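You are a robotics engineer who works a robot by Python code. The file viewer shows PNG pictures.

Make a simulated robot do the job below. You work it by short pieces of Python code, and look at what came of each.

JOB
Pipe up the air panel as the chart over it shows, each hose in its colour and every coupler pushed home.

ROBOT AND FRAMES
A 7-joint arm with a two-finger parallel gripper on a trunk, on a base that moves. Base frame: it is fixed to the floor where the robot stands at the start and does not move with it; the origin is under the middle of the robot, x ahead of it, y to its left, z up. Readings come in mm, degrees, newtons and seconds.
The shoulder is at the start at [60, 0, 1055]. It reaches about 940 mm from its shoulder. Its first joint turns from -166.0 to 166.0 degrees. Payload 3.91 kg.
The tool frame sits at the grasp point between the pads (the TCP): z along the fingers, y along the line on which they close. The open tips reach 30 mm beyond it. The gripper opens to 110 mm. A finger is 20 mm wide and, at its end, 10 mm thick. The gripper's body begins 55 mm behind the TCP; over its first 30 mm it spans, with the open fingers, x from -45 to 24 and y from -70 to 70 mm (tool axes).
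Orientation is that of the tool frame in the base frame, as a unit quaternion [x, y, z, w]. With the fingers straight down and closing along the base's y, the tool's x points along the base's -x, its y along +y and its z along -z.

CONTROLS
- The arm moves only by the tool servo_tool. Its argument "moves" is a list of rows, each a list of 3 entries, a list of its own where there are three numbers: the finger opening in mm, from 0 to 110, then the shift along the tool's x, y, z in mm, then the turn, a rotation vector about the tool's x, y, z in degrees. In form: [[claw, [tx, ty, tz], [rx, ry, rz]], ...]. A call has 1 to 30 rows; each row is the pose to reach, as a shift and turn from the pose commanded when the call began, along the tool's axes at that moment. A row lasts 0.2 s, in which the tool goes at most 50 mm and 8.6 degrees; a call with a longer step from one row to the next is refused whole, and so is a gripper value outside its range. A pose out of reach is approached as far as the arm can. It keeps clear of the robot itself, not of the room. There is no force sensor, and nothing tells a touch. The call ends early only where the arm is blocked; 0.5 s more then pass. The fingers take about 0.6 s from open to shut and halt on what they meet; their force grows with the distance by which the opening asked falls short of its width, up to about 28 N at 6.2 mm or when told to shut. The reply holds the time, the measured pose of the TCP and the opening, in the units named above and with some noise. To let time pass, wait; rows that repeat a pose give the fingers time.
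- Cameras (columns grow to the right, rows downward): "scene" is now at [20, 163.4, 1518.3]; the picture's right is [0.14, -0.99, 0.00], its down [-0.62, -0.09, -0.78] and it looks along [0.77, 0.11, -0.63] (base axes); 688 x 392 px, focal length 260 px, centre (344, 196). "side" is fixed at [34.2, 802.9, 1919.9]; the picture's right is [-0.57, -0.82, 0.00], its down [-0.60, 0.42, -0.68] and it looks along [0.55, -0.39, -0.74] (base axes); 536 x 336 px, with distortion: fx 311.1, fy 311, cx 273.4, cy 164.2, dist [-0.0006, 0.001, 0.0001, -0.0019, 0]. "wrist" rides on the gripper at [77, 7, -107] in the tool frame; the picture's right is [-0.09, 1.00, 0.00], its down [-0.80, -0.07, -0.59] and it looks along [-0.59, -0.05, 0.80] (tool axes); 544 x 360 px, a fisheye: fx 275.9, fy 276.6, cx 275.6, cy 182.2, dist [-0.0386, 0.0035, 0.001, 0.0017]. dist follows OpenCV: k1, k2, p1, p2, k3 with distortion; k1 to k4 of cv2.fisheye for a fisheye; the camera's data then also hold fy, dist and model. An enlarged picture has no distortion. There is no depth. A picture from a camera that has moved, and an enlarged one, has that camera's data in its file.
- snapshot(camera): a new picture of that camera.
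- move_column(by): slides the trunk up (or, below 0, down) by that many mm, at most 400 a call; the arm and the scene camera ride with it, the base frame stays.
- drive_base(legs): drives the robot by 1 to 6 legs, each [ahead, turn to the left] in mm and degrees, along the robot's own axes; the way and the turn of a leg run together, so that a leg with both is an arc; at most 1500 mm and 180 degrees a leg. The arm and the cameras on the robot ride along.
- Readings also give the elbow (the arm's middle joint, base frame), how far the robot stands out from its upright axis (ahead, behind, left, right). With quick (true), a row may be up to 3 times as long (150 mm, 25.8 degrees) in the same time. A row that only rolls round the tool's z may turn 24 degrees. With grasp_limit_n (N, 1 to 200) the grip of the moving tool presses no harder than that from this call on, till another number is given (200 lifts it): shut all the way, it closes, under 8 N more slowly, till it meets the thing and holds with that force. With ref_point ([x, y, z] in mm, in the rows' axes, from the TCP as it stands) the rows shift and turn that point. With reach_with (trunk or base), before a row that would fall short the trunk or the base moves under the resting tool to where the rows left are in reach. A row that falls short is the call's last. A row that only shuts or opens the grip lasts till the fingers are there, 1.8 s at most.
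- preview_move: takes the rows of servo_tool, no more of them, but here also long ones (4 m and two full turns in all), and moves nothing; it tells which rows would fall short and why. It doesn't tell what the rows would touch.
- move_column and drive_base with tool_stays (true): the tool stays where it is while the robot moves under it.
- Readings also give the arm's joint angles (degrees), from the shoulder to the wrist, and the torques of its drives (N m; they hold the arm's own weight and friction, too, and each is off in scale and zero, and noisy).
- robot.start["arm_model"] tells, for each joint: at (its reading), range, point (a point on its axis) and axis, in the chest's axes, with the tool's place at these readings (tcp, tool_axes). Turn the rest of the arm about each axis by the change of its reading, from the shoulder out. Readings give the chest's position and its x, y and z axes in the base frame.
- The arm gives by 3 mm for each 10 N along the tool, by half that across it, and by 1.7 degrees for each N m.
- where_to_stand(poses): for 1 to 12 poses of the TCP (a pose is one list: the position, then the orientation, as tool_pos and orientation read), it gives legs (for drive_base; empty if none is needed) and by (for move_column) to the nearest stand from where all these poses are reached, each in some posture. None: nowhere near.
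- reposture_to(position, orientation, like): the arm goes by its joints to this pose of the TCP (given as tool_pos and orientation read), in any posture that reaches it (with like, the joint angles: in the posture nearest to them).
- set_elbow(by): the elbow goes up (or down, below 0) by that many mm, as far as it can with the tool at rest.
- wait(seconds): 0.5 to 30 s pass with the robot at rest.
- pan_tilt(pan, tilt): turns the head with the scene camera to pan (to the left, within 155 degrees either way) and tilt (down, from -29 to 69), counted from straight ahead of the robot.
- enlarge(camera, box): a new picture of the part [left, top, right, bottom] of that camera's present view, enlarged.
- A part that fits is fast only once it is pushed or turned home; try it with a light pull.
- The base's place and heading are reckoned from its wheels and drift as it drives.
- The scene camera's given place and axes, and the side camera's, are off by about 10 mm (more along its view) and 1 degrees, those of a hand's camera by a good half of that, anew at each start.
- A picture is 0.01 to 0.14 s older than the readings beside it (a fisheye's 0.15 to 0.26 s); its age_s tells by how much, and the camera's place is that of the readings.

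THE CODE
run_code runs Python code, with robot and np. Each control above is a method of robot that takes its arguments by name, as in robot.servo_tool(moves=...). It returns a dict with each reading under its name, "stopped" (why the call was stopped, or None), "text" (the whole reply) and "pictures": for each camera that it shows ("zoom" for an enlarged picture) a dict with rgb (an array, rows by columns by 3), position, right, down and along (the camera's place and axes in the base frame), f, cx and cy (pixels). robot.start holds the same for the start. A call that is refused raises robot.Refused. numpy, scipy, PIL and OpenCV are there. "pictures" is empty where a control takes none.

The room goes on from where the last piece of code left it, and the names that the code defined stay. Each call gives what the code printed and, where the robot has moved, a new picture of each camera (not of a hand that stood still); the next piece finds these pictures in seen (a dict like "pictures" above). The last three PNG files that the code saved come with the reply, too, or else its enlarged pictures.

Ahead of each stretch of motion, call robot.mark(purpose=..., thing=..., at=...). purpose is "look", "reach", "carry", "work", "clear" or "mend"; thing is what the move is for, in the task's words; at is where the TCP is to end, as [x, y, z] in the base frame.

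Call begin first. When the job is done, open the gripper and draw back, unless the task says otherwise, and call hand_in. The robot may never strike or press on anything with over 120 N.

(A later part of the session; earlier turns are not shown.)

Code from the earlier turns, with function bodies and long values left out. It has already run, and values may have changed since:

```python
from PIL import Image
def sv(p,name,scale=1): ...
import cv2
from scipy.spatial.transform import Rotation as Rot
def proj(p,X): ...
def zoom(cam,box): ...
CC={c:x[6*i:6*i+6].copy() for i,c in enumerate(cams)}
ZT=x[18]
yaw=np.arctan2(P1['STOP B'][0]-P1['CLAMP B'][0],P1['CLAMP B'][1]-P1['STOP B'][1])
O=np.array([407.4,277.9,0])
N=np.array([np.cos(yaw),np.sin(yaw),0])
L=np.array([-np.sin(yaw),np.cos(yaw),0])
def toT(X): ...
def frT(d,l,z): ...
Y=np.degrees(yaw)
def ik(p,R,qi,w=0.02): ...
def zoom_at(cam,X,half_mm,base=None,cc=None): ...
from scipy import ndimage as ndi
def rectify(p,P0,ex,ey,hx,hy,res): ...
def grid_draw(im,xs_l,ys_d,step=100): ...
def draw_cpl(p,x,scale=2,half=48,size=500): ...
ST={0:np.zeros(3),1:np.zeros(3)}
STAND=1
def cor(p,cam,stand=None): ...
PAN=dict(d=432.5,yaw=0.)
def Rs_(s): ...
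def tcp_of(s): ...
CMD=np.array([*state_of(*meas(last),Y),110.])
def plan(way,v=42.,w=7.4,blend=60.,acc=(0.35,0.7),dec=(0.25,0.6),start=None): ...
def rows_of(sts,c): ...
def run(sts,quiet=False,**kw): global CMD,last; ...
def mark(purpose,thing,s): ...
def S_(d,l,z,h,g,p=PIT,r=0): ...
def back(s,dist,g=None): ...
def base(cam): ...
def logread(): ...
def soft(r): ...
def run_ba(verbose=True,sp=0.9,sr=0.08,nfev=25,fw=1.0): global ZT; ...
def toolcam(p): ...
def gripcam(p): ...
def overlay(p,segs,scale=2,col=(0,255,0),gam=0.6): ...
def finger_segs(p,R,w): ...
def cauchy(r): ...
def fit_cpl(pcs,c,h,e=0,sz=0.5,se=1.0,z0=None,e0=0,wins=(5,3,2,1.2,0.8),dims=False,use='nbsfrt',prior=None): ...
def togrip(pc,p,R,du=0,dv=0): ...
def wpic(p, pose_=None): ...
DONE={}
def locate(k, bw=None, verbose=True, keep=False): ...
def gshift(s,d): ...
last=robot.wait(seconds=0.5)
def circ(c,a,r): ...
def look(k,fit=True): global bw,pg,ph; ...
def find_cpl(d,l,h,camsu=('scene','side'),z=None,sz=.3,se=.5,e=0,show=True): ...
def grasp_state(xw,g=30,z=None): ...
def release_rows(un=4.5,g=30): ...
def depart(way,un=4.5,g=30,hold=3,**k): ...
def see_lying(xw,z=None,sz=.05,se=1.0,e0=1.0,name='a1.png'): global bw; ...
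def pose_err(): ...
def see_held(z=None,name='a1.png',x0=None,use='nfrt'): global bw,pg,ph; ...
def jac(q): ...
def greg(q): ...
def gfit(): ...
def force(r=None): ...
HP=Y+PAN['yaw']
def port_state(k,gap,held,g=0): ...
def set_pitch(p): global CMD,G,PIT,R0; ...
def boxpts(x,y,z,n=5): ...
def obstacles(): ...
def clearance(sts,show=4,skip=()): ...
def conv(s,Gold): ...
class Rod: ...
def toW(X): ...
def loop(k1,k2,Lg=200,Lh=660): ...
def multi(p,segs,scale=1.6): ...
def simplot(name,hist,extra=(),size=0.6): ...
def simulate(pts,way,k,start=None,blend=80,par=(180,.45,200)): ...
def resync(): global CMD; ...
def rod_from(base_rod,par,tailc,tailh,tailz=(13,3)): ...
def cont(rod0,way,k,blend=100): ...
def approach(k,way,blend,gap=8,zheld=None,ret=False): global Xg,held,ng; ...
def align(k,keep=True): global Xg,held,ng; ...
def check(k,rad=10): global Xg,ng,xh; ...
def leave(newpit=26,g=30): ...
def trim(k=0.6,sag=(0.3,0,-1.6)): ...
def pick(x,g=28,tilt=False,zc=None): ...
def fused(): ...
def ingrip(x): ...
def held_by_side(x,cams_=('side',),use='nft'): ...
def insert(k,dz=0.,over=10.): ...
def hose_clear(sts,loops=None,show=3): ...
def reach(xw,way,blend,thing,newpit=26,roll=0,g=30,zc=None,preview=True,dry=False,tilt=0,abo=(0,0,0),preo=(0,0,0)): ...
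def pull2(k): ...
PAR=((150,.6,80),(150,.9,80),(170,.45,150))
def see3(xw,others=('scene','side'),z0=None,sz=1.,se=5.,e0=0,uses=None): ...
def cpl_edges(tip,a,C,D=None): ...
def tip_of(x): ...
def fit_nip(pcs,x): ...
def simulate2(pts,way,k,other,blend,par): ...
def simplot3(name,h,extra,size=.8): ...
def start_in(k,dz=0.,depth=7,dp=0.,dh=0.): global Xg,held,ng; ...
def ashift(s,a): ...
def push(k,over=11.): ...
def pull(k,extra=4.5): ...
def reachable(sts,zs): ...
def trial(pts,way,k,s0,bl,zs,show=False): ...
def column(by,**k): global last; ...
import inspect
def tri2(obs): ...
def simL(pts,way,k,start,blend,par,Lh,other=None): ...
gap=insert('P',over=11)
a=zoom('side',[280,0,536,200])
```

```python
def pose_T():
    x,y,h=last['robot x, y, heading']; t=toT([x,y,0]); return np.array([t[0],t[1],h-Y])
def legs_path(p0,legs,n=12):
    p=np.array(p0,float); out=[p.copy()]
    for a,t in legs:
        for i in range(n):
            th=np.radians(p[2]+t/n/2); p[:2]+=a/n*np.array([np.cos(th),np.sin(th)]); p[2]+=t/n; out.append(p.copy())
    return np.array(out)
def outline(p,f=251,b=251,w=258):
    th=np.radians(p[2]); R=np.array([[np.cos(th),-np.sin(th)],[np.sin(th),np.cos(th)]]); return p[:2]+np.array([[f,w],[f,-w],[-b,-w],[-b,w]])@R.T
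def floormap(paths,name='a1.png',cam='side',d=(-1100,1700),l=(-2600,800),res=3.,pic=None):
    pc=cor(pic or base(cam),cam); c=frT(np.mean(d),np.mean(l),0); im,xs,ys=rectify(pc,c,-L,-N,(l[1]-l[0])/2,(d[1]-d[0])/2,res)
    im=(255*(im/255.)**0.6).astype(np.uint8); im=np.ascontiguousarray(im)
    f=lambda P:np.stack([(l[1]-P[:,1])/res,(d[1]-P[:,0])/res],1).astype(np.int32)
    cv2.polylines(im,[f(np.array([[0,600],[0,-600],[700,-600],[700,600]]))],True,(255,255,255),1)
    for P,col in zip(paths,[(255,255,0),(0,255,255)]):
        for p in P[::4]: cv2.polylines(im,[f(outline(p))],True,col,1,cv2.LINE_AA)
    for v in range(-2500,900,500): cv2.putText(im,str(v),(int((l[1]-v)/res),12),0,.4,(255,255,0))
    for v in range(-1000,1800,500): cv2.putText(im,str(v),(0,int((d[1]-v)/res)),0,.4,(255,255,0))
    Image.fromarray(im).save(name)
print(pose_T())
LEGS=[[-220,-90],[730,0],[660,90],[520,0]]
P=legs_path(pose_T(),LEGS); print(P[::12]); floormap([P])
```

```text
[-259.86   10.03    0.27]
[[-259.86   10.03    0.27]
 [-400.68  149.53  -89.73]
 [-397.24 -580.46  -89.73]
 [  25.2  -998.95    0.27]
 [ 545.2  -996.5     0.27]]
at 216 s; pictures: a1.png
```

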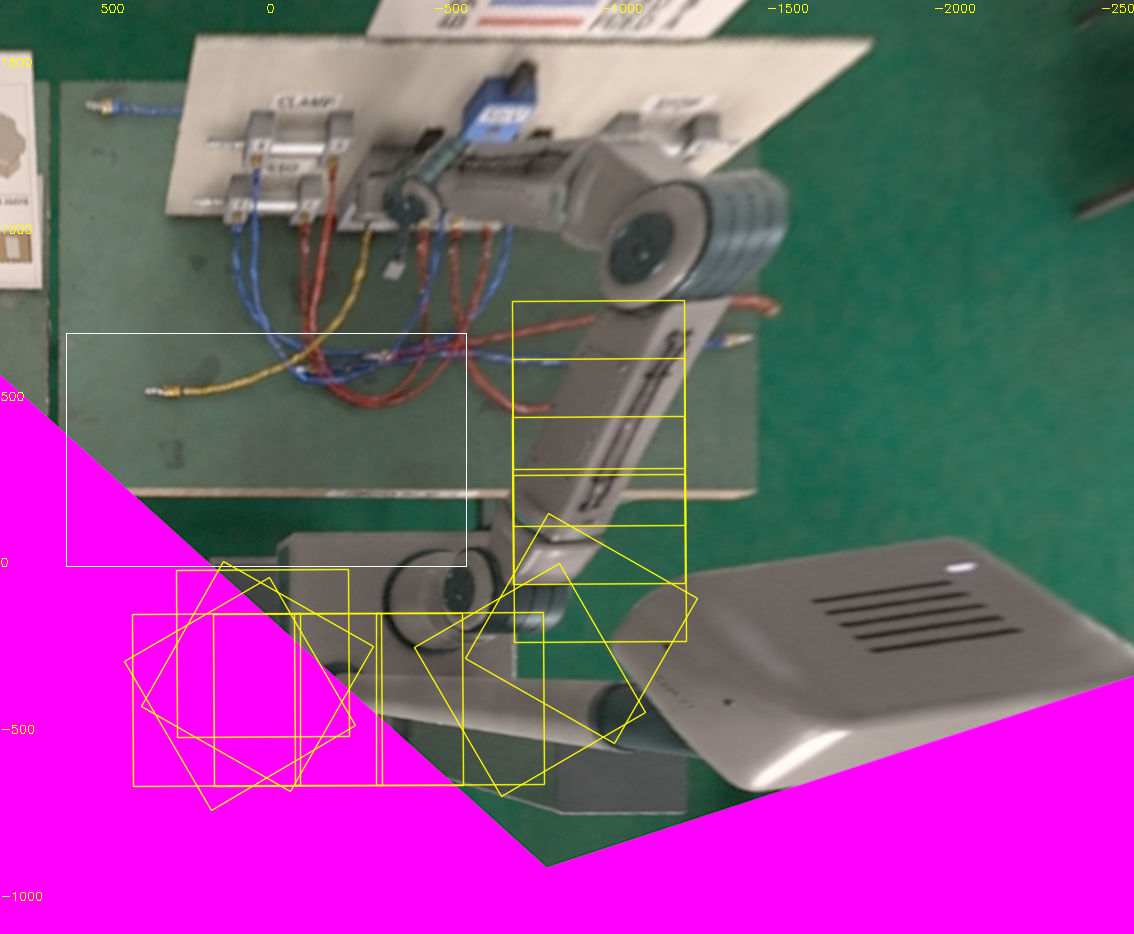

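```python
rr,a=leave(26); trav=S_(200,20,1230,0,30)
sts=plan([a,trav],start=rr[-1],blend=[30]); clearance(sts[1:],3); hose_clear(sts)
t=robot.preview_move(moves=rows_of(list(sts),CMD))['text']; print(t[:100])
mark('clear','yellow coupler in P',trav); r=run(rr+list(sts)+[trav])
robot.mark(purpose='look',thing='the floor beside and behind the robot',at=[float(v) for v in tcp_of(CMD)])
last=robot.pan_tilt(pan=105,tilt=55); pl=base('scene'); sv(pl,'a2.png',1.6)
floormap([P],cam='scene',pic=pl,d=(-1500,1000),l=(-1200,1800))
```

```text
clear [((22.7, 0), ('finger', 'manifold')), ((24.9, 0), ('finger', 'cplP')), ((28.2, 0), ('body', 'cplCLAMP A'))] of 11
hoses [((20.1, 0), ('body', '2')), ((61.5, 0), ('body', '5')), ((61.9, 0), ('finger', '2'))]
every row is in reach
t 219.5 stop None at [ 201.4    18.7  1229.58] hpr [ 0.1  26.08  0.21] err [ 1.4  -1.3  -0.42] [0.1  0.08 0.21] w 30.4 q [31.7, -16.0, 25.2, 114.1, 11.5, 54.7, -10.1]
at 222 s; pictures: scene, wrist, side, a2.png, a1.png
```

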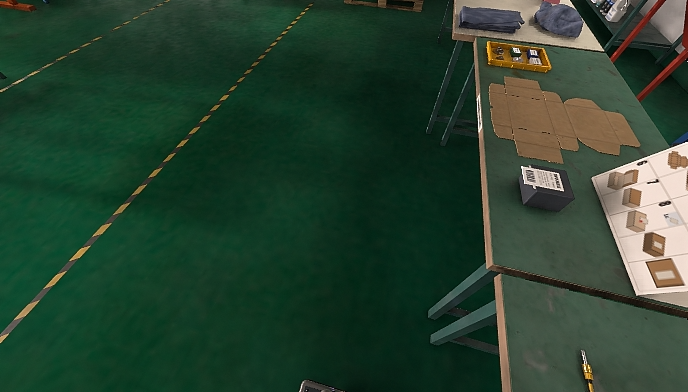

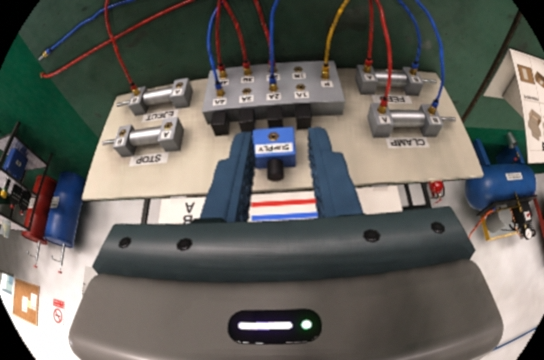

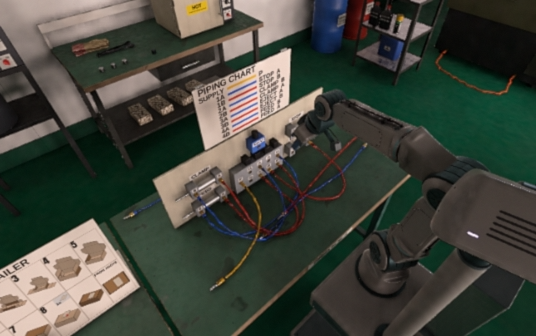

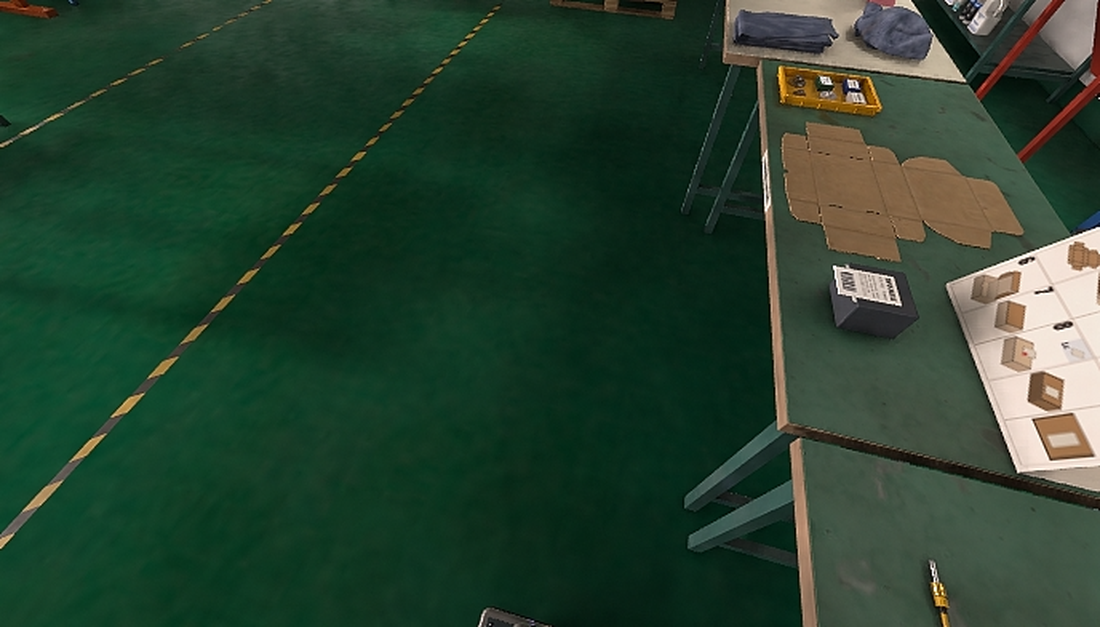

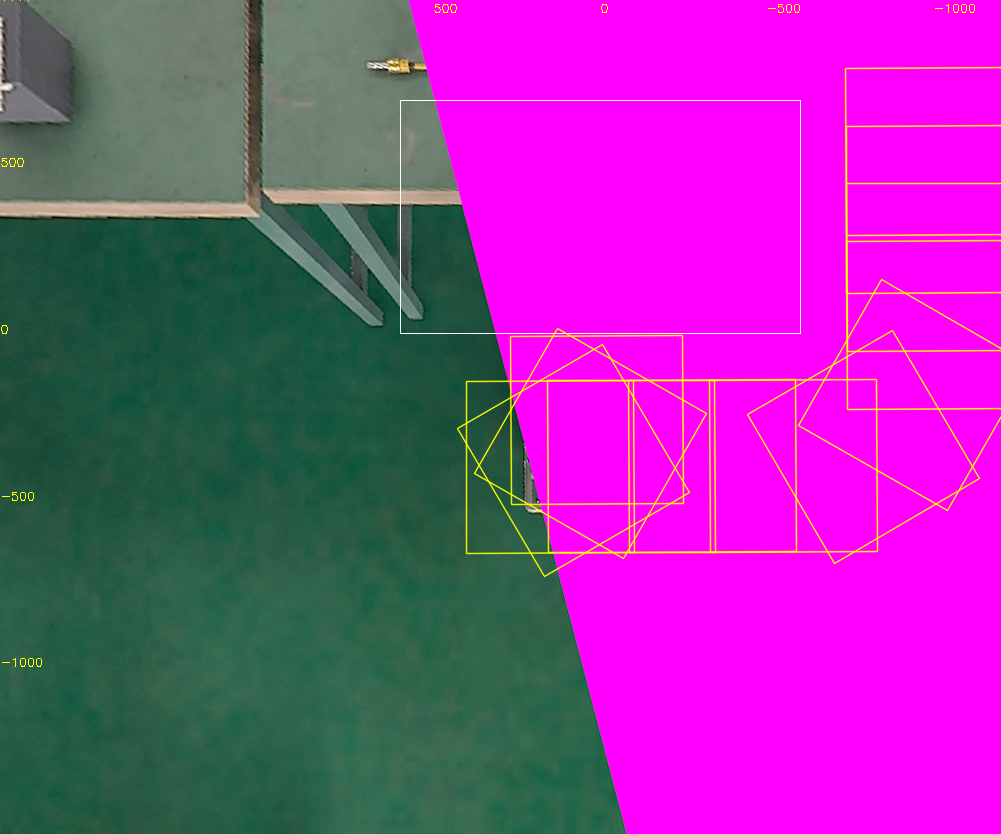

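```python
def drive(legs,**k):
    global last,CMD
    x0,y0,h0=last['robot x, y, heading']; r=robot.drive_base(legs=[[float(a),float(b)] for a,b in legs],**k); last=r; x1,y1,h1=r['robot x, y, heading']
    print('t',r['clock'],'stop',r['stopped'],'pose',pose_T())
    if not k.get('tool_stays'):
        dh=sum(b for a,b in legs); dh+=((h1-h0-dh+180)%360)-180; Rz=Rot.from_euler('z',dh,degrees=True).as_matrix()
        CMD[:3]=Rz@(CMD[:3]-[x0,y0,0])+[x1,y1,0]; CMD[3]+=dh
    logread(); print('perr',pose_err()); return r
b4g=S_(654,-195,826,-90,30)
mark('reach','blue hose behind the panel',b4g)
r=drive([[-220,-90]])
pw_=base('wrist'); floormap([legs_path(pose_T(),LEGS[1:])],cam='wrist',pic=pw_,d=(-1500,1200),l=(-2600,400))
```

```text
t 226.0 stop None pose [-406.15  153.8   -91.63]
perr [ 1.96 -3.83 -0.3 ]
at 226 s; pictures: scene, wrist, side, a1.png
```

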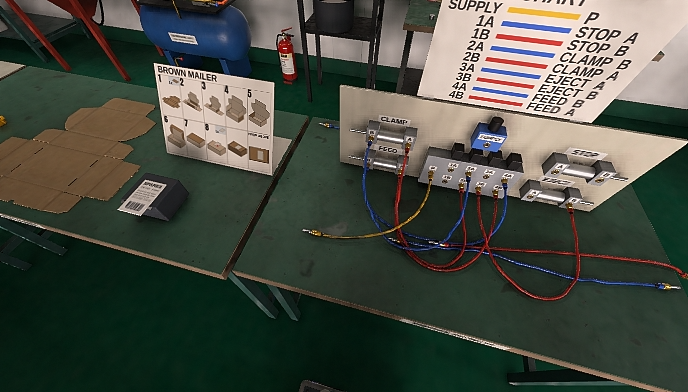

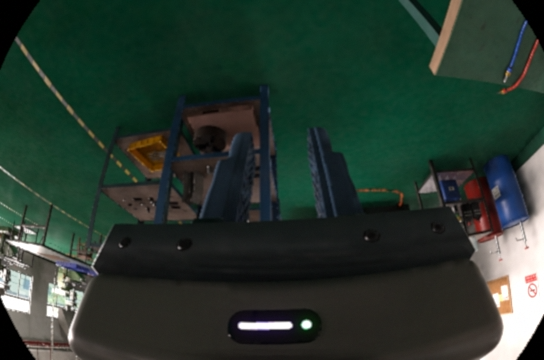

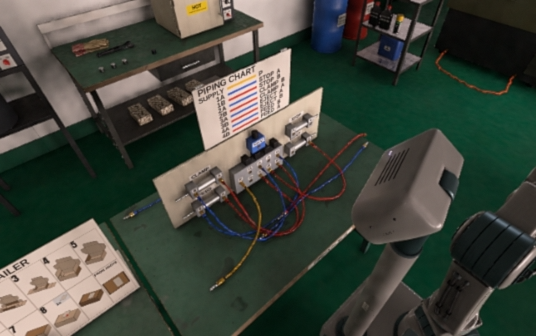

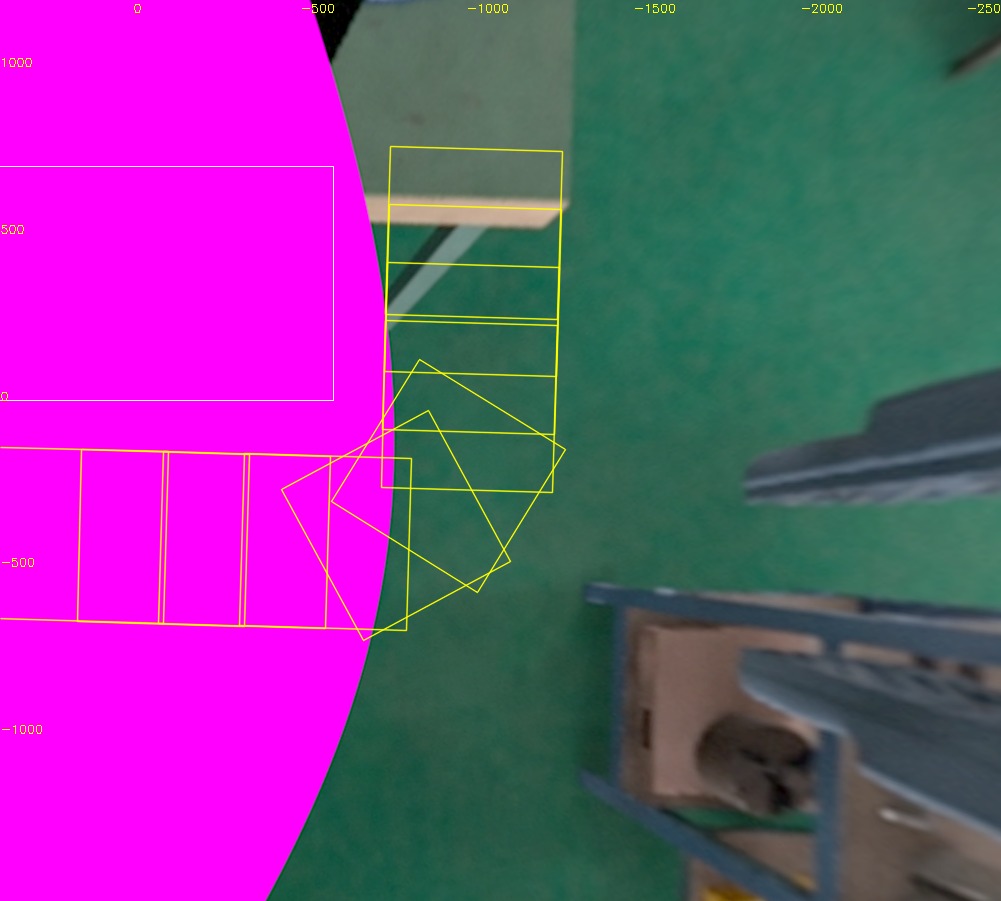

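```python
print(last['stands out'])
LG=[[735,1.6],[660,90],[600,0]]; print(legs_path(pose_T(),LG)[::12])
r=drive(LG)
pl=base('scene'); sv(pl,'a2.png',1.8)
```

```text
[468.0, 258.0, 264.0, 258.0]
[[ -406.15   153.8    -91.63]
 [ -416.8   -581.1    -90.03]
 [    3.45 -1001.79    -0.03]
 [  603.45 -1002.1     -0.03]]
t 236.9 stop None pose [ 634.   -994.18    1.37]
perr [ 0.41 -0.44  0.68]
at 237 s; pictures: scene, wrist, side, a2.png
```

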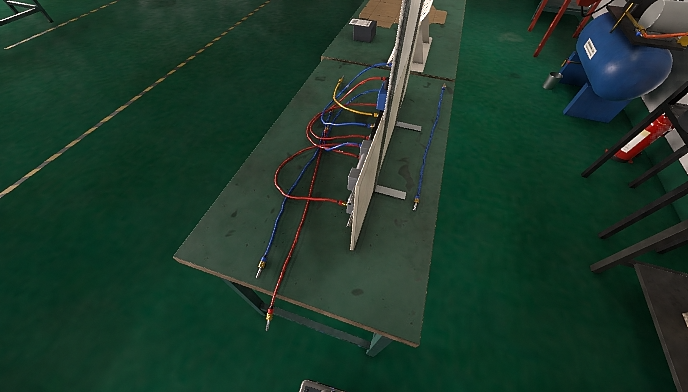

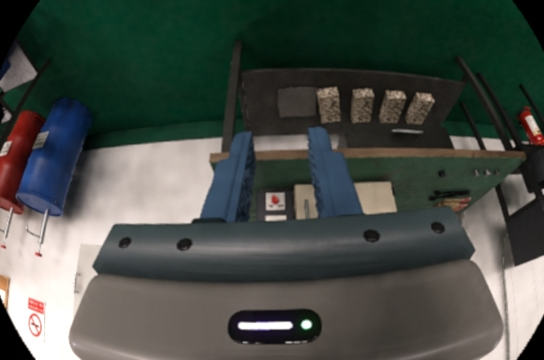

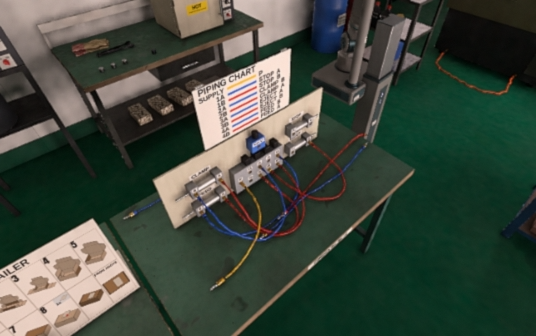

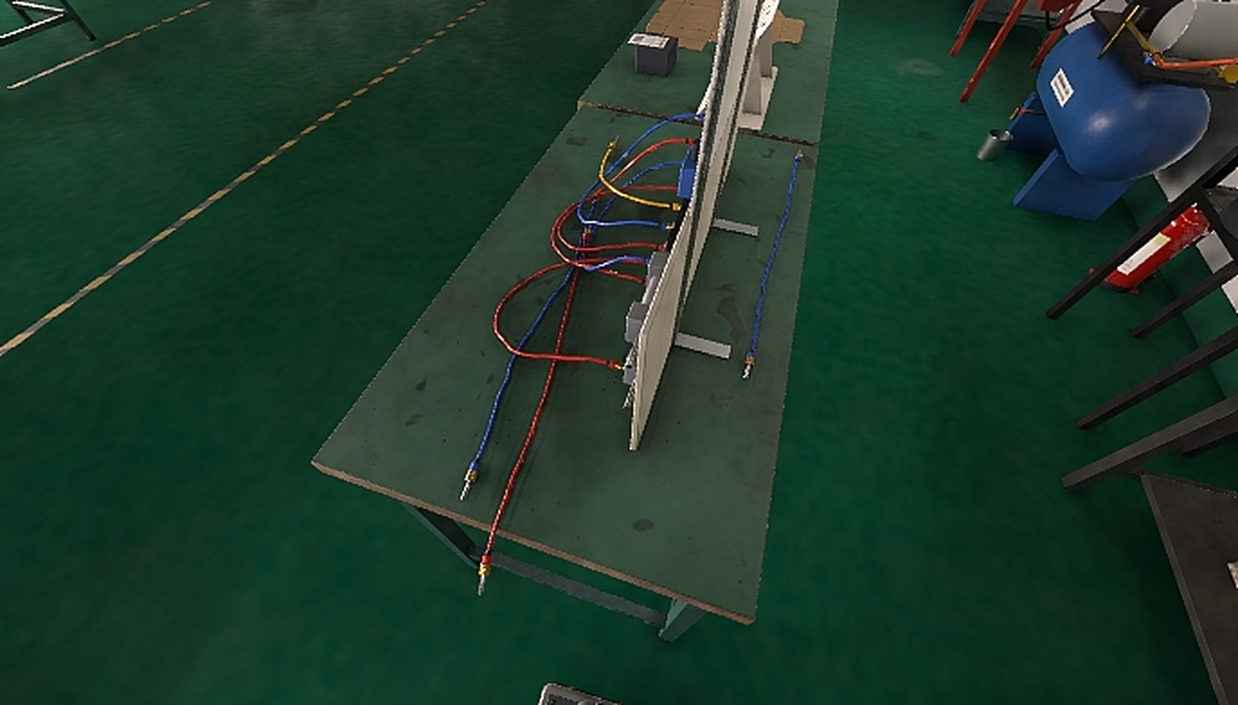

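```python
def topview2(cam,name,d,l,res=1.,z=None,box=None):
    z=ZT if z is None else z; b=base(cam); pc=cor(b,cam); c=frT(np.mean(d),np.mean(l),z); hx=(l[1]-l[0])/2; hy=(d[1]-d[0])/2; H,W=b['rgb'].shape[:2]
    im,xs,ys=rectify(pc,c,-L,-N,hx,hy,res)
    ed=np.linspace(l[0],l[1],4)
    for a_,b_ in zip(ed[:-1],ed[1:]):
        uv=proj(pc,[frT(dd,ll,z) for dd in d for ll in (a_,b_)]); lo=np.maximum(uv.min(0),0); hi=np.minimum(uv.max(0),[W,H])
        if (hi-lo).min()<10: continue
        t,_,_=rectify(cor(zoom(cam,[*lo,*hi]),cam),c,-L,-N,hx,hy,res); m=~((t[...,0]>200)&(t[...,1]<90)&(t[...,2]>200)); m=ndi.binary_erosion(m,iterations=6,border_value=1); im[m]=t[m]
    im=(255*(im/255.)**0.75).astype(np.uint8); grid_draw(im,np.mean(l)-xs,np.mean(d)-ys).save(name)
topview2('scene','a1.png',(-80,780),(-700,660),res=1.)
```

```text
at 237 s; pictures: a1.png
```

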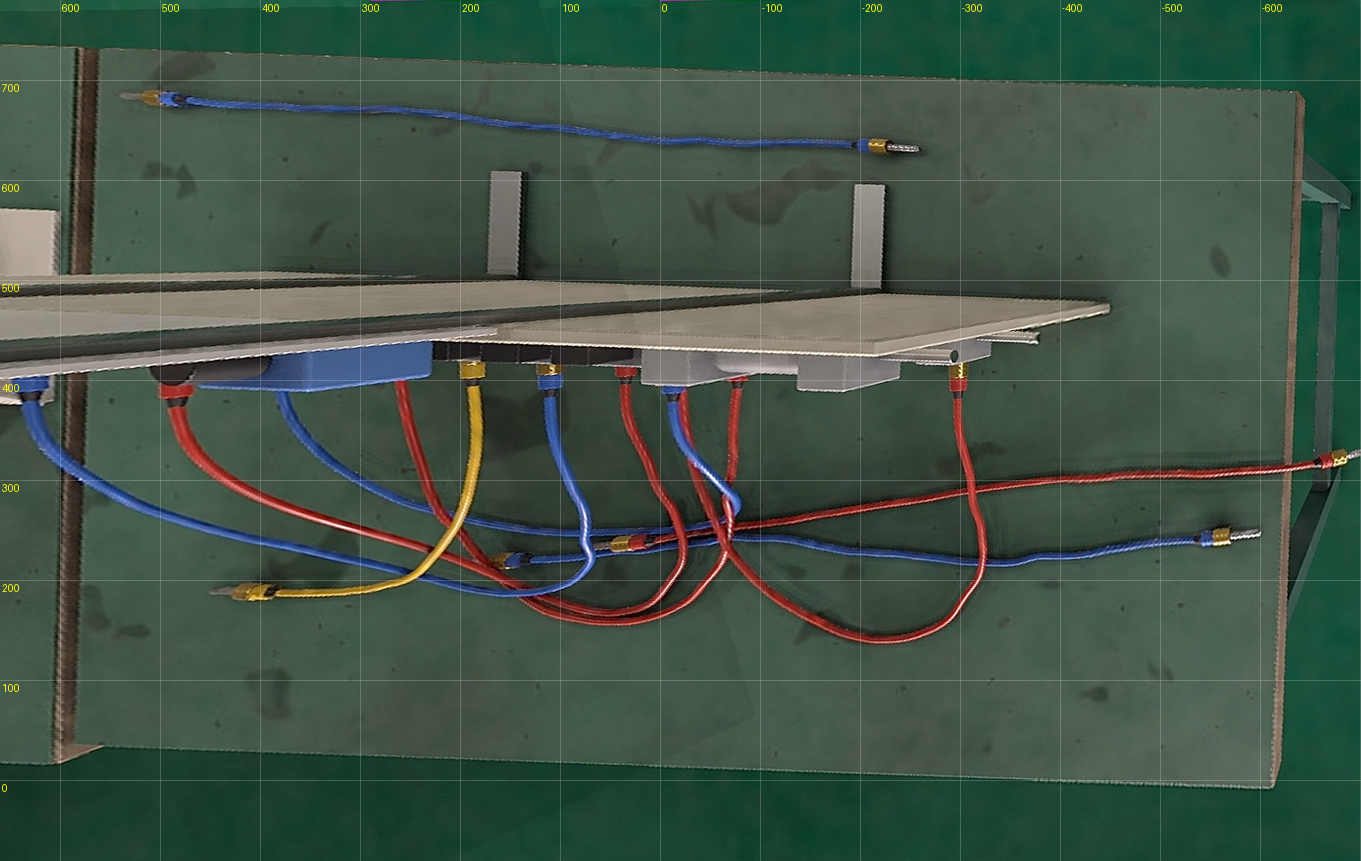

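```python
x4=find_cpl(634,-224,-92,camsu=('scene',))
def reach_at(sts,pose,zs=1085,q=None):
    ch=frT(pose[0],pose[1],zs); Rc=Rot.from_euler('z',Y+pose[2],degrees=True).as_matrix(); out=[]
    for s in sts:
        pl=Rc.T@(tcp_of(s)-ch); R=Rc.T@Rs_(s)
        if q is None:
            w=pl-205*R[:,2]; q=np.array([-np.degrees(np.arctan2(w[1],w[0]-60)),40,0,80,0,60,0.]); q[6]=((-(s[3]-Y-pose[2])-q[0])+180)%360-180
        q,e=ik(pl,R,q); out.append([*q.round(0),round(e,1)])
    return np.array(out)
tg=grasp_state(x4,30)
for pose in [(634,-900,0),(800,-900,60),(850,-880,90),(900,-850,90),(950,-800,90),(1000,-750,90),(1000,-650,95)]:
    print(pose,reach_at([back(tg,110),tg],pose).tolist())
```

```text
coupler [ 632.96 -229.89  825.64] h -93.7 e 0.1 q 0.92
(634, -900, 0) [[-93.0, 80.0, 2.0, 12.0, 2.0, 100.0, -172.0, 70.2], [-94.0, 87.0, 4.0, 12.0, -0.0, 100.0, -172.0, 35.0]]
(800, -900, 60) [[-43.0, 80.0, 2.0, 12.0, 6.0, 104.0, -161.0, 47.6], [-45.0, 88.0, -0.0, 12.0, 9.0, 102.0, -161.0, 13.9]]
(850, -880, 90) [[-15.0, 80.0, 2.0, 12.0, 7.0, 106.0, -159.0, 31.6], [-17.0, 84.0, 0.0, 21.0, 9.0, 100.0, -160.0, 0.0]]
(900, -850, 90) [[-19.0, 80.0, 3.0, 12.0, 8.0, 107.0, -154.0, 21.7], [-21.0, 77.0, 0.0, 35.0, 11.0, 92.0, -157.0, 0.0]]
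(950, -800, 90) [[-25.0, 80.0, 0.0, 12.0, 13.0, 110.0, -149.0, 1.6], [-27.0, 70.0, 0.0, 50.0, 13.0, 83.0, -154.0, 0.0]]
(1000, -750, 90) [[-30.0, 68.0, 0.0, 38.0, 14.0, 96.0, -147.0, 0.0], [-32.0, 66.0, 0.0, 58.0, 15.0, 78.0, -150.0, 0.0]]
(1000, -650, 95) [[-29.0, 50.0, 0.0, 74.0, 16.0, 77.0, -149.0, 0.0], [-32.0, 54.0, 0.0, 85.0, 19.0, 62.0, -151.0, 0.0]]
at 237 s; pictures: a1.png
```

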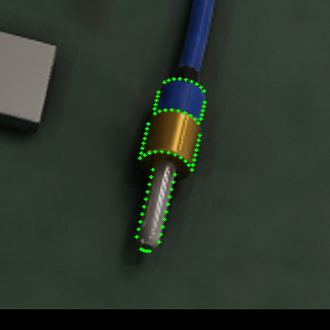

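```python
LG=[[150,0],[365,87],[150,0]]; P=legs_path(pose_T(),LG); print(P[::12])
def box_clear(P,pts):
    out=[]
    for q in pts:
        m=1e9
        for p in P:
            th=np.radians(p[2]); v=np.array(q)-p[:2]; a=abs(v@[np.cos(th),np.sin(th)])-255; b=abs(v@[-np.sin(th),np.cos(th)])-260; m=min(m,np.hypot(max(a,0),max(b,0))+min(max(a,b),0))
        out.append(round(m))
    return out
print(box_clear(P,[(690,-642),(660,-590),(700,-350),(320,-700)]))
print(reach_at([back(tg,110),tg],P[-1]).tolist())
r=drive(LG)
```

```text
[[ 634.   -994.18    1.37]
 [ 783.96 -990.6     1.37]
 [1018.65 -756.97   88.37]
 [1022.92 -607.03   88.37]]
[72, 103, 70, 67]
[[-40.0, 48.0, 0.0, 79.0, 18.0, 74.0, -146.0, 0.0], [-44.0, 53.0, 0.0, 88.0, 21.0, 59.0, -149.0, 0.0]]
t 243.5 stop None pose [1027.71 -606.15   87.37]
perr [0.68 2.33 0.08]
at 243 s; pictures: scene, wrist, side
```

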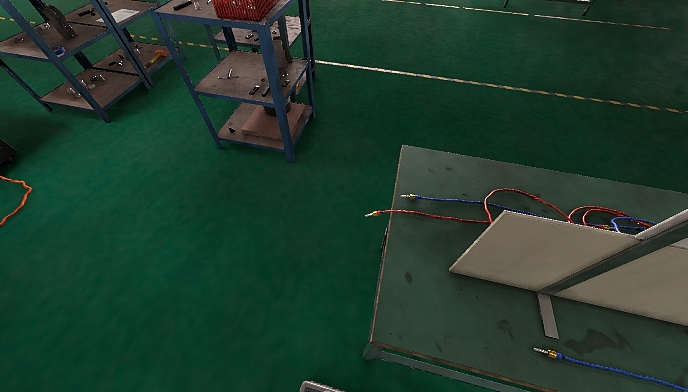

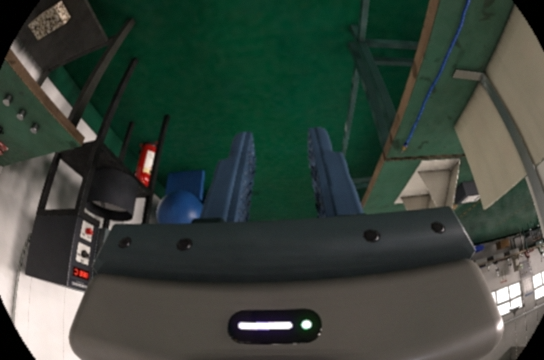

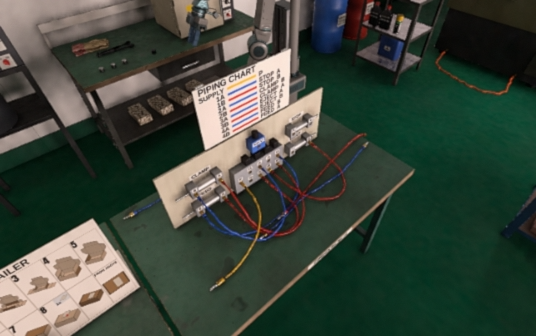

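```python
topview2('scene','a2.png',(400,780),(-700,100),res=.8)
x4=find_cpl(633,-230,-94,camsu=('scene',)); print(toT(CMD[:3]),CMD[3]-Y)
```

```text
coupler [ 630.11 -227.37  825.63] h -93.4 e 0.2 q 0.76
[1041.88 -146.1  1230.  ] 87.0
at 243 s; pictures: a2.png, a1.png
```

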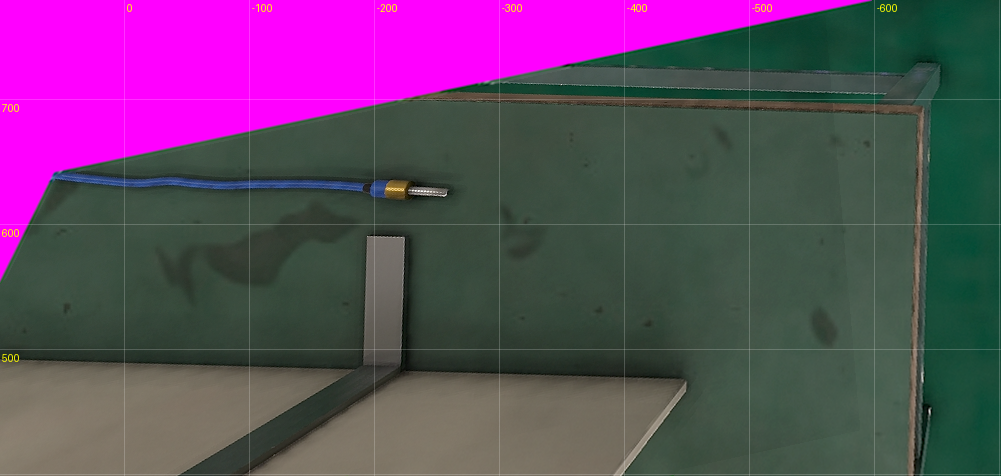

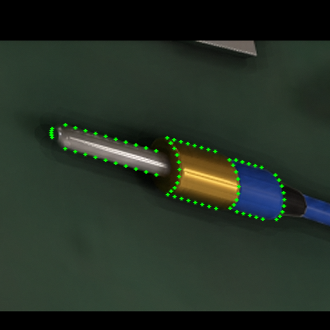

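```python
x4[3]+=360; g=28
tgt=grasp_state(x4,g); pre=back(tgt,42,g); ab=back(tgt,110,g)
sts=plan([S_(780,-175,1060,215,g),ab,pre],blend=[120,50],w=8.2); clearance(list(sts)+[tgt],4)
print(reach_at(sts[::3],pose_T(),q=np.array(last['joint angles'])))
t=robot.preview_move(moves=rows_of(list(sts[::2])+[pre,tgt],CMD))['text']; print(t[:300],len(sts))
```

```text
clear [((69.5, 26), ('body', 'panel')), ((70.6, 26), ('wrist', 'panel')), ((72.6, 23), ('wrist', 'chart')), ((85.5, 26), ('body', 'blkEJECT A'))] of 27
[[  -1.  -14.    0.  115.    1.   54.   -1.    0.]
 [  -3.  -14.   -0.  119.   12.   51.  -27.    0.]
 [  -5.  -10.   -0.  121.   22.   52.  -54.    0.]
 [  -9.   -3.    0.  120.   29.   55.  -78.    0.]
 [ -14.    5.    0.  116.   31.   58.  -97.    0.]
 [ -21.   15.    0.  110.   29.   62. -113.    0.]
 [ -29.   27.    0.  100.   26.   66. -127.    0.]
 [ -38.   41.    0.   87.   21.   71. -139.    0.]
 [ -44.   51.    0.   83.   19.   67. -146.    0.]]
every row is in reach 26
at 243 s; pictures: scene, wrist, side
```

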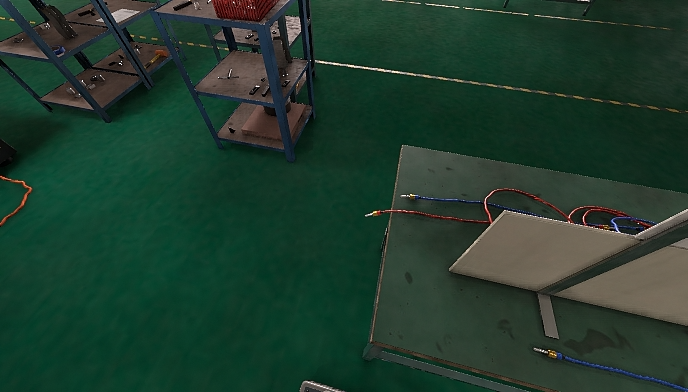

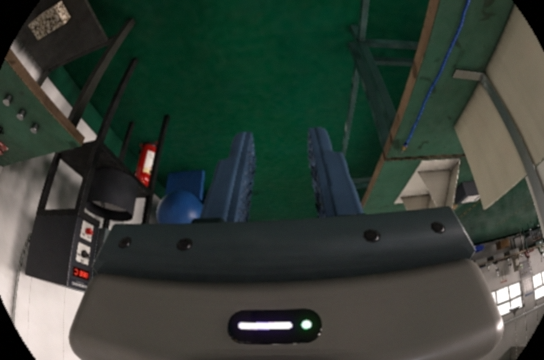

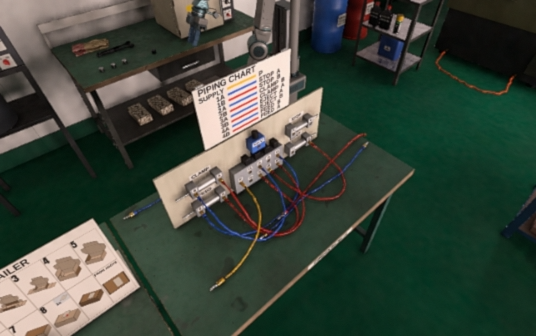

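```python
trim(.6)
sts=plan([S_(780,-175,1060,215,g),ab,pre],blend=[120,50],w=8.2)
mark('reach','blue hose behind the panel',tgt); r=run(list(sts)+[pre]*3); trim(.6)
x,x2=see3(x4,others=('scene',),se=2)
```

```text
trim [0.38 2.33 1.68 0.15 0.05 0.18]
t 249.3 stop None at [ 631.15 -208.66  864.35] hpr [266.45  26.01   0.01] err [-0.18 -1.87  0.61] [-0.15  0.01  0.01] w 28.8 q [-24.6, 55.2, 30.8, 84.2, -6.4, 63.2, -127.8]
trim [-0.28 -1.79  2.19 -0.16  0.02 -0.03]
wrist [ 629.33 -230.83  827.  ] 265.0 0.6 0.72
all [ 629.87 -230.99  826.78] 268.2 0.7 0.77
at 249 s; pictures: scene, wrist, side, a1.png
```

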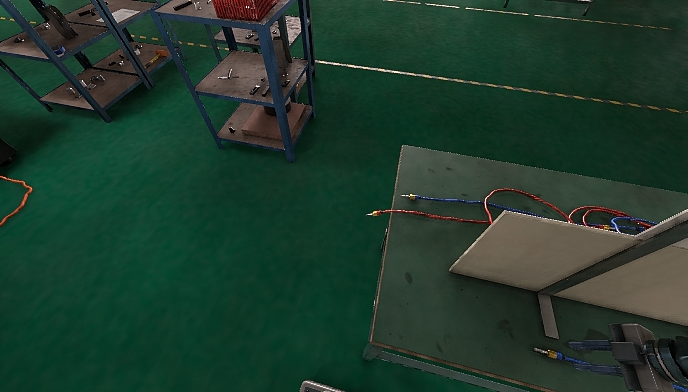

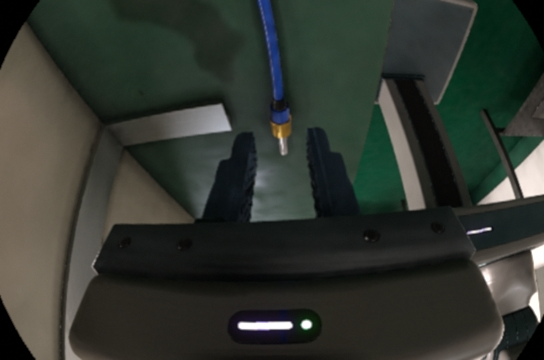

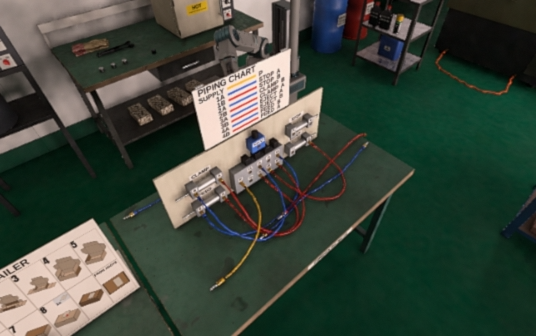

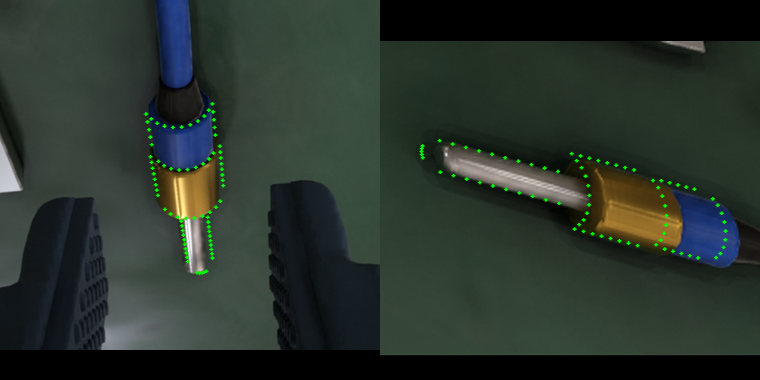

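```python
bw=logread(); pcw=cor(wpic(zoom_at('wrist',x[:3],36,wpic(bw))),'wrist')
outs=[]
for z0,sz in ((827,.05),(826,4),(823,4)):
    o_,d_=pcw['position'],x[:3]-pcw['position']; xi=o_+d_*(z0-o_[2])/d_[2]
    xx,q=fit_cpl([pcw],xi,Y+266.5,0.5,sz=sz,se=1,e0=.5,wins=(3,2,1.2,.8,.6),use='nbsfrt'); print(toT(xx[:3]),xx[3]-Y,xx[4],q); outs.append(draw_cpl(pcw,xx,size=450,half=36))
Image.fromarray(np.hstack(outs)).save('a1.png'); print(pose_err())
```

```text
[ 629.35 -230.91  827.  ] 264.9948483211886 0.7065642420810897 0.7764705882352941
[ 628.85 -236.42  822.8 ] 266.0189905207401 1.590360300138402 0.8823529411764706
[ 628.77 -237.26  822.15] 266.0641615445118 1.7141531515792365 0.8941176470588236
[ 0.19 -0.72 -0.07]
at 249 s; pictures: a1.png
```

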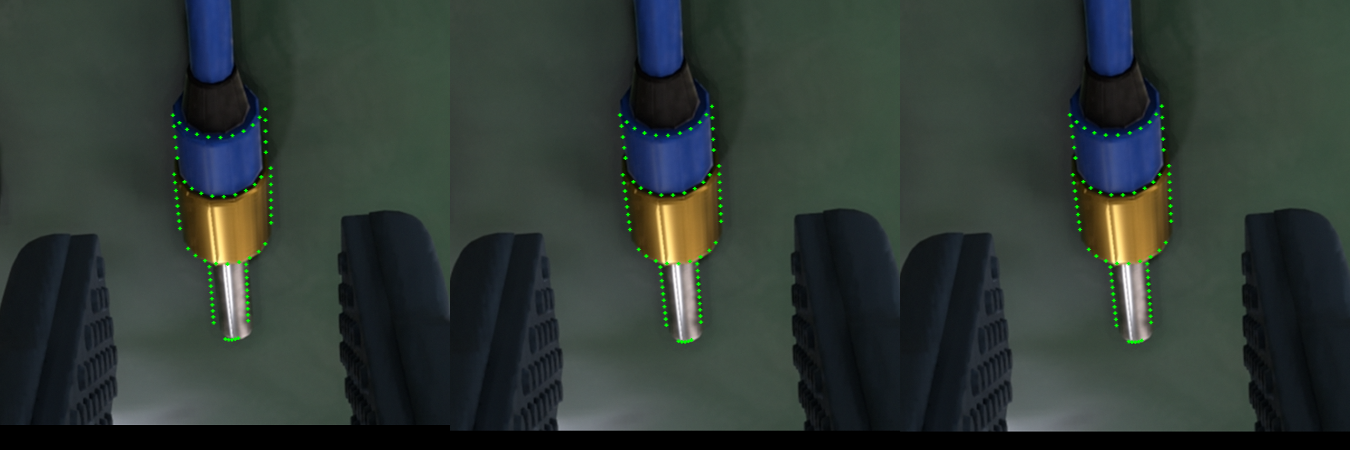

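```python
x[3]=Y+266.0
r=pick(x,g=26); held=see_held(z=min(ingrip(x)[2],1.6)); print(ingrip(x))
```

```text
t 251.5 stop None at [ 630.18 -228.54  825.08] hpr [266.11  26.09  -0.  ] err [ 0.74 -0.27 -0.22] [ 0.11  0.09 -0.  ] w 13.5 q [-25.6, 57.7, 30.3, 87.3, -7.2, 57.5, -126.7]
held [2.01 0.   1.15 0.58 1.33] 1.0 tip [37.3   0.36  1.97]
[ 2.59 -0.03  1.15]
at 252 s; pictures: scene, wrist, side, a1.png
```

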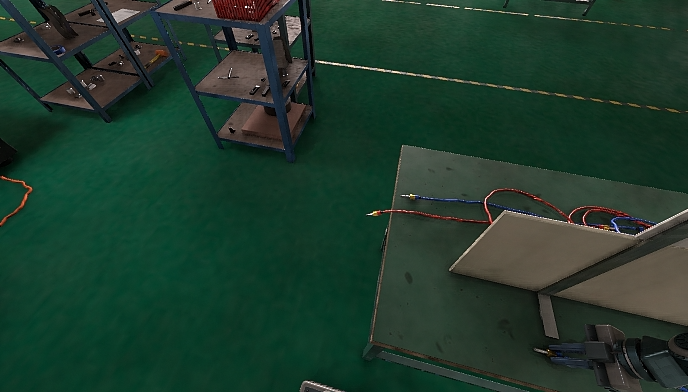

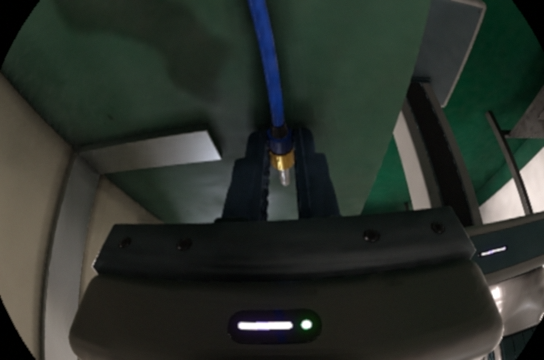

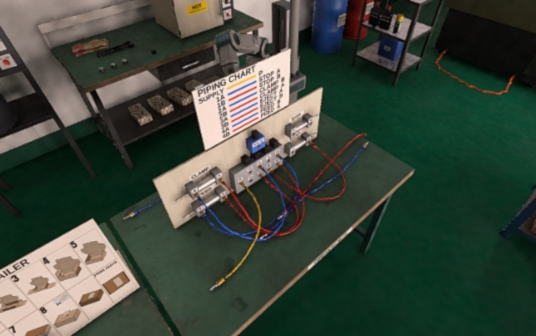

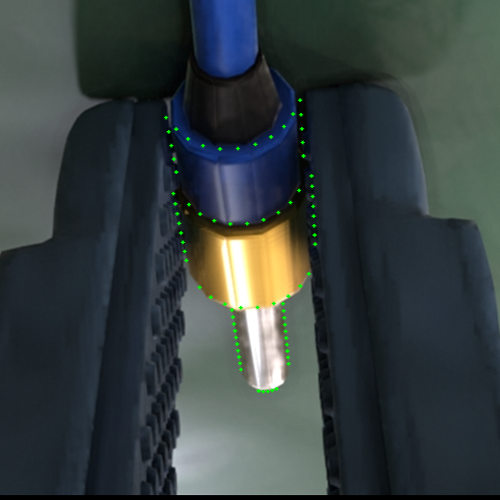

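```python
pT=pose_T(); th=np.radians(pT[2])
def rel(a,l_,z,h,p,g=0): 
    pT=pose_T(); th=np.radians(pT[2]); return S_(pT[0]+a*np.cos(th)-l_*np.sin(th),pT[1]+a*np.sin(th)+l_*np.cos(th),z,pT[2]+h,g,p)
car=rel(520,0,1620,0,70)
way=[S_(633,-226,900,264,0,26),S_(680,-200,1180,205,0,30),S_(790,-130,1520,135,0,52),car]; bl=[40,120,120]
sts=plan(way,blend=bl,w=8.0); clearance(sts,4); print(len(sts))
print(reach_at(sts[::3],pT,q=np.array(last['joint angles'])))
print(robot.preview_move(moves=rows_of(list(sts[::2])+[car],CMD))['text'][:300])
rod=Rod([(632,-200,7),(640,0,3.3),(680,460,7)],*PAR[0],Lh=660); h=[]; rod.follow(sts,CMD,keep=h,sub=4)
for X,s in zip(h[::2],sts[::2]): print(toT(s[:3]).round(0),'tail',X[-3].round(0),X[-1].round(0),'min d',X[:,0].min().round(0))
```

```text
clear [((69.8, 0), ('body', 'panel')), ((72.2, 0), ('wrist', 'panel')), ((77.0, 1), ('wrist', 'chart')), ((86.2, 0), ('body', 'blkEJECT A'))] of 27
27
[[ -45.   52.    0.   88.   21.   61. -147.    0.]
 [ -42.   39.   -0.   91.   24.   67. -137.    0.]
 [ -38.   25.   -0.   95.   29.   70. -118.    0.]
 [ -33.   13.   -0.   95.   33.   73.  -97.    0.]
 [ -27.    4.   -0.   91.   36.   74.  -75.    0.]
 [ -23.   -3.   -0.   83.   34.   72.  -53.    0.]
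 [ -20.   -6.    0.   74.   25.   68.  -30.    0.]
 [ -13.  -10.   -0.   69.   15.   63.  -15.    0.]
 [  -3.  -11.   -0.   67.    4.   56.   -4.    0.]]
every row is in reach
[ 630. -228.  840.] tail [682. 483.   7.] [686. 530.   9.] min d 631.0
[ 635. -225.  910.] tail [681. 476.   7.] [686. 523.   9.] min d 636.0
[ 648. -218.  987.] tail [677. 453.   7.] [679. 500.   9.] min d 650.0
[ 660. -211. 1062.] tail [673. 412.   7.] [669. 459.   9.] min d 664.0
[ 675. -203. 1137.] tail [680. 352.   7.] [671. 398.  10.] min d 671.0
[ 692. -192. 1211.] tail [698. 285.   7.] [685. 331.   8.] min d 685.0
[ 714. -178. 1285.] tail [ 780.  -38. -194.] [ 776.  -23. -239.] min d 720.0
[ 738. -163. 1358.] tail [ 839. -184. -135.] [ 839. -183. -182.] min d 744.0
[ 762. -148. 1431.] tail [ 851. -193.  -67.] [ 851. -193. -114.] min d 768.0
[ 801. -134. 1494.] tail [ 869. -197.   -9.] [ 869. -197.  -56.] min d 805.0
[ 858. -119. 1542.] tail [ 903. -194.   34.] [ 902. -194.  -13.] min d 861.0
[ 936. -106. 1576.] tail [ 956. -184.   63.] [ 955. -184.   16.] min d 937.0
[1017.  -92. 1607.] tail [1016. -168.   90.] [1015. -168.   43.] min d 1015.0
[1052.  -87. 1620.] tail [1047. -158.  101.] [1047. -158.   54.] min d 1047.0
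at 252 s; pictures: scene, wrist, side
```

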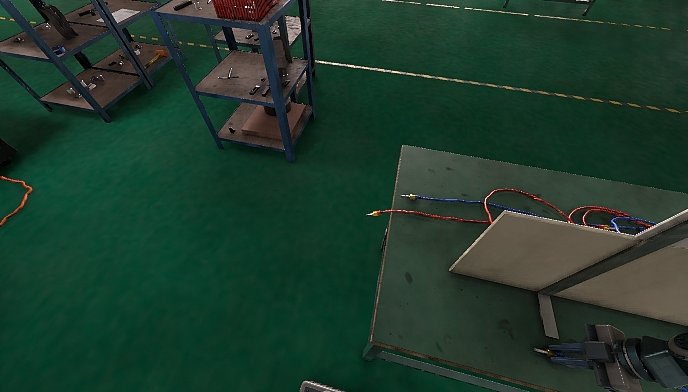

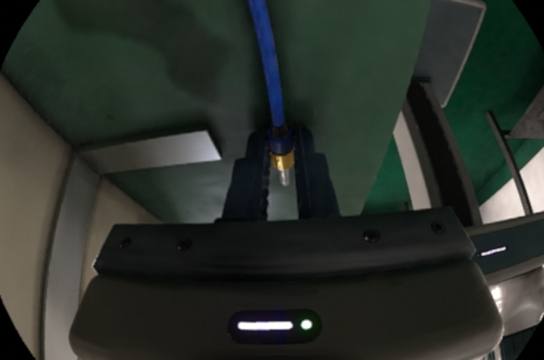

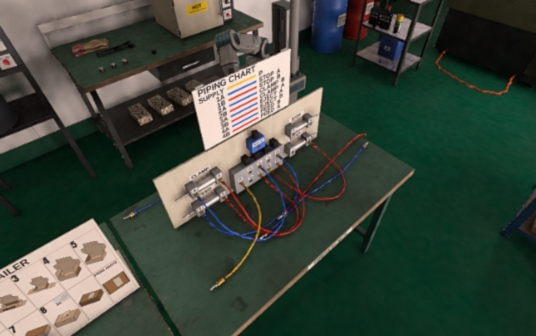

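```python
way=[S_(631,-227,900,265,0,26),S_(622,-200,1230,250,0,26),S_(615,-130,1560,205,0,42),S_(800,-100,1615,140,0,58),car]; bl=[40,120,90,100]
sts=plan(way,blend=bl,w=8.0); clearance(sts,4); print(len(sts))
print(reach_at(sts[::3],pT,q=np.array(last['joint angles'])))
print(robot.preview_move(moves=rows_of(list(sts[::2])+[car],CMD))['text'][:300])
rod=Rod([(632,-200,7),(640,0,3.3),(672,460,7)],*PAR[0],Lh=660); h=[]; rod.follow(sts,CMD,keep=h,sub=4)
for X,s in zip(h[::2],sts[::2]): print(toT(s[:3]).round(0),'tail',X[-3].round(0),X[-1].round(0),'min d',X[:,0].min().round(0))
```

```text
clear [((67.2, 6), ('body', 'chart')), ((69.3, 0), ('body', 'panel')), ((71.5, 0), ('wrist', 'panel')), ((71.6, 2), ('wrist', 'chart'))] of 35
35
[[ -45.    52.     0.    88.    21.    61.  -147.     0. ]
 [ -45.    41.    -0.    87.    21.    71.  -141.     0. ]
 [ -44.    34.    -0.    79.    21.    84.  -131.     0. ]
 [ -42.    31.    -0.    62.    23.   100.  -119.     0. ]
 [ -25.    42.    47.    31.     1.   115.   -87.     2.5]
 [ -27.    42.    48.    12.     6.   115.   -67.    43.4]
 [ -25.    34.    22.    12.    32.   104.   -52.    65.1]
 [ -20.    29.    13.    12.    37.   100.   -38.    40.7]
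 [ -17.    24.     2.    12.    38.    98.   -27.     9.6]
 [ -12.    24.    -0.     2.    28.   101.   -14.    15.2]
 [  -6.    21.    -1.     2.    15.   100.    -6.    38.3]
 [  -0.    20.    -1.     2.     2.    99.    -1.    51.8]]
would fall short: row 7, 8, 9, 10, 11, 12, 13 (row 7: joint 6 at its end (1 is at the shoulder); short by 4.0 mm and 0.0 degrees; another posture of the arm reaches the last pose; with reach_with the robot looks for a place from which the rows are in reach)
[ 630. -228.  840.] tail [674. 483.   7.] [677. 530.   9.] min d 630.0
[ 630. -226.  910.] tail [673. 475.   7.] [676. 522.   9.] min d 631.0
[ 629. -220.  992.] tail [671. 454.   7.] [674. 501.   9.] min d 630.0
[ 626. -213. 1073.] tail [668. 420.   7.] [670. 467.   9.] min d 628.0
[ 624. -206. 1155.] tail [667. 373.   7.] [668. 420.  10.] min d 626.0
[ 622. -195. 1237.] tail [667. 328.   7.] [667. 375.   3.] min d 625.0
[ 620. -181. 1319.] tail [670. 264.  11.] [669. 310.   3.] min d 624.0
[ 618. -164. 1401.] tail [677. 200.  24.] [673. 242.   3.] min d 623.0
[ 617. -146. 1484.] tail [689. 104.  39.] [685. 135.   3.] min d 622.0
[ 637. -131. 1545.] tail [731. -90.  50.] [731. -90.   3.] min d 643.0
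[ 672. -121. 1574.] tail [ 768. -110.   75.] [ 768. -110.   28.] min d 678.0
[ 714. -114. 1590.] tail [ 805. -129.   87.] [ 805. -129.   40.] min d 720.0
[ 761. -107. 1601.] tail [ 840. -145.   95.] [ 840. -145.   48.] min d 766.0
[ 814. -101. 1610.] tail [ 876. -156.  101.] [ 876. -156.   54.] min d 818.0
[ 876.  -96. 1616.] tail [ 918. -163.  104.] [ 917. -164.   57.] min d 878.0
[ 948.  -92. 1618.] tail [ 968. -165.  103.] [ 967. -166.   56.] min d 949.0
[1021.  -88. 1619.] tail [1020. -162.  102.] [1020. -162.   55.] min d 1020.0
[1052.  -87. 1620.] tail [1047. -158.  101.] [1047. -158.   54.] min d 1047.0
at 252 s; pictures: scene, wrist, side
```

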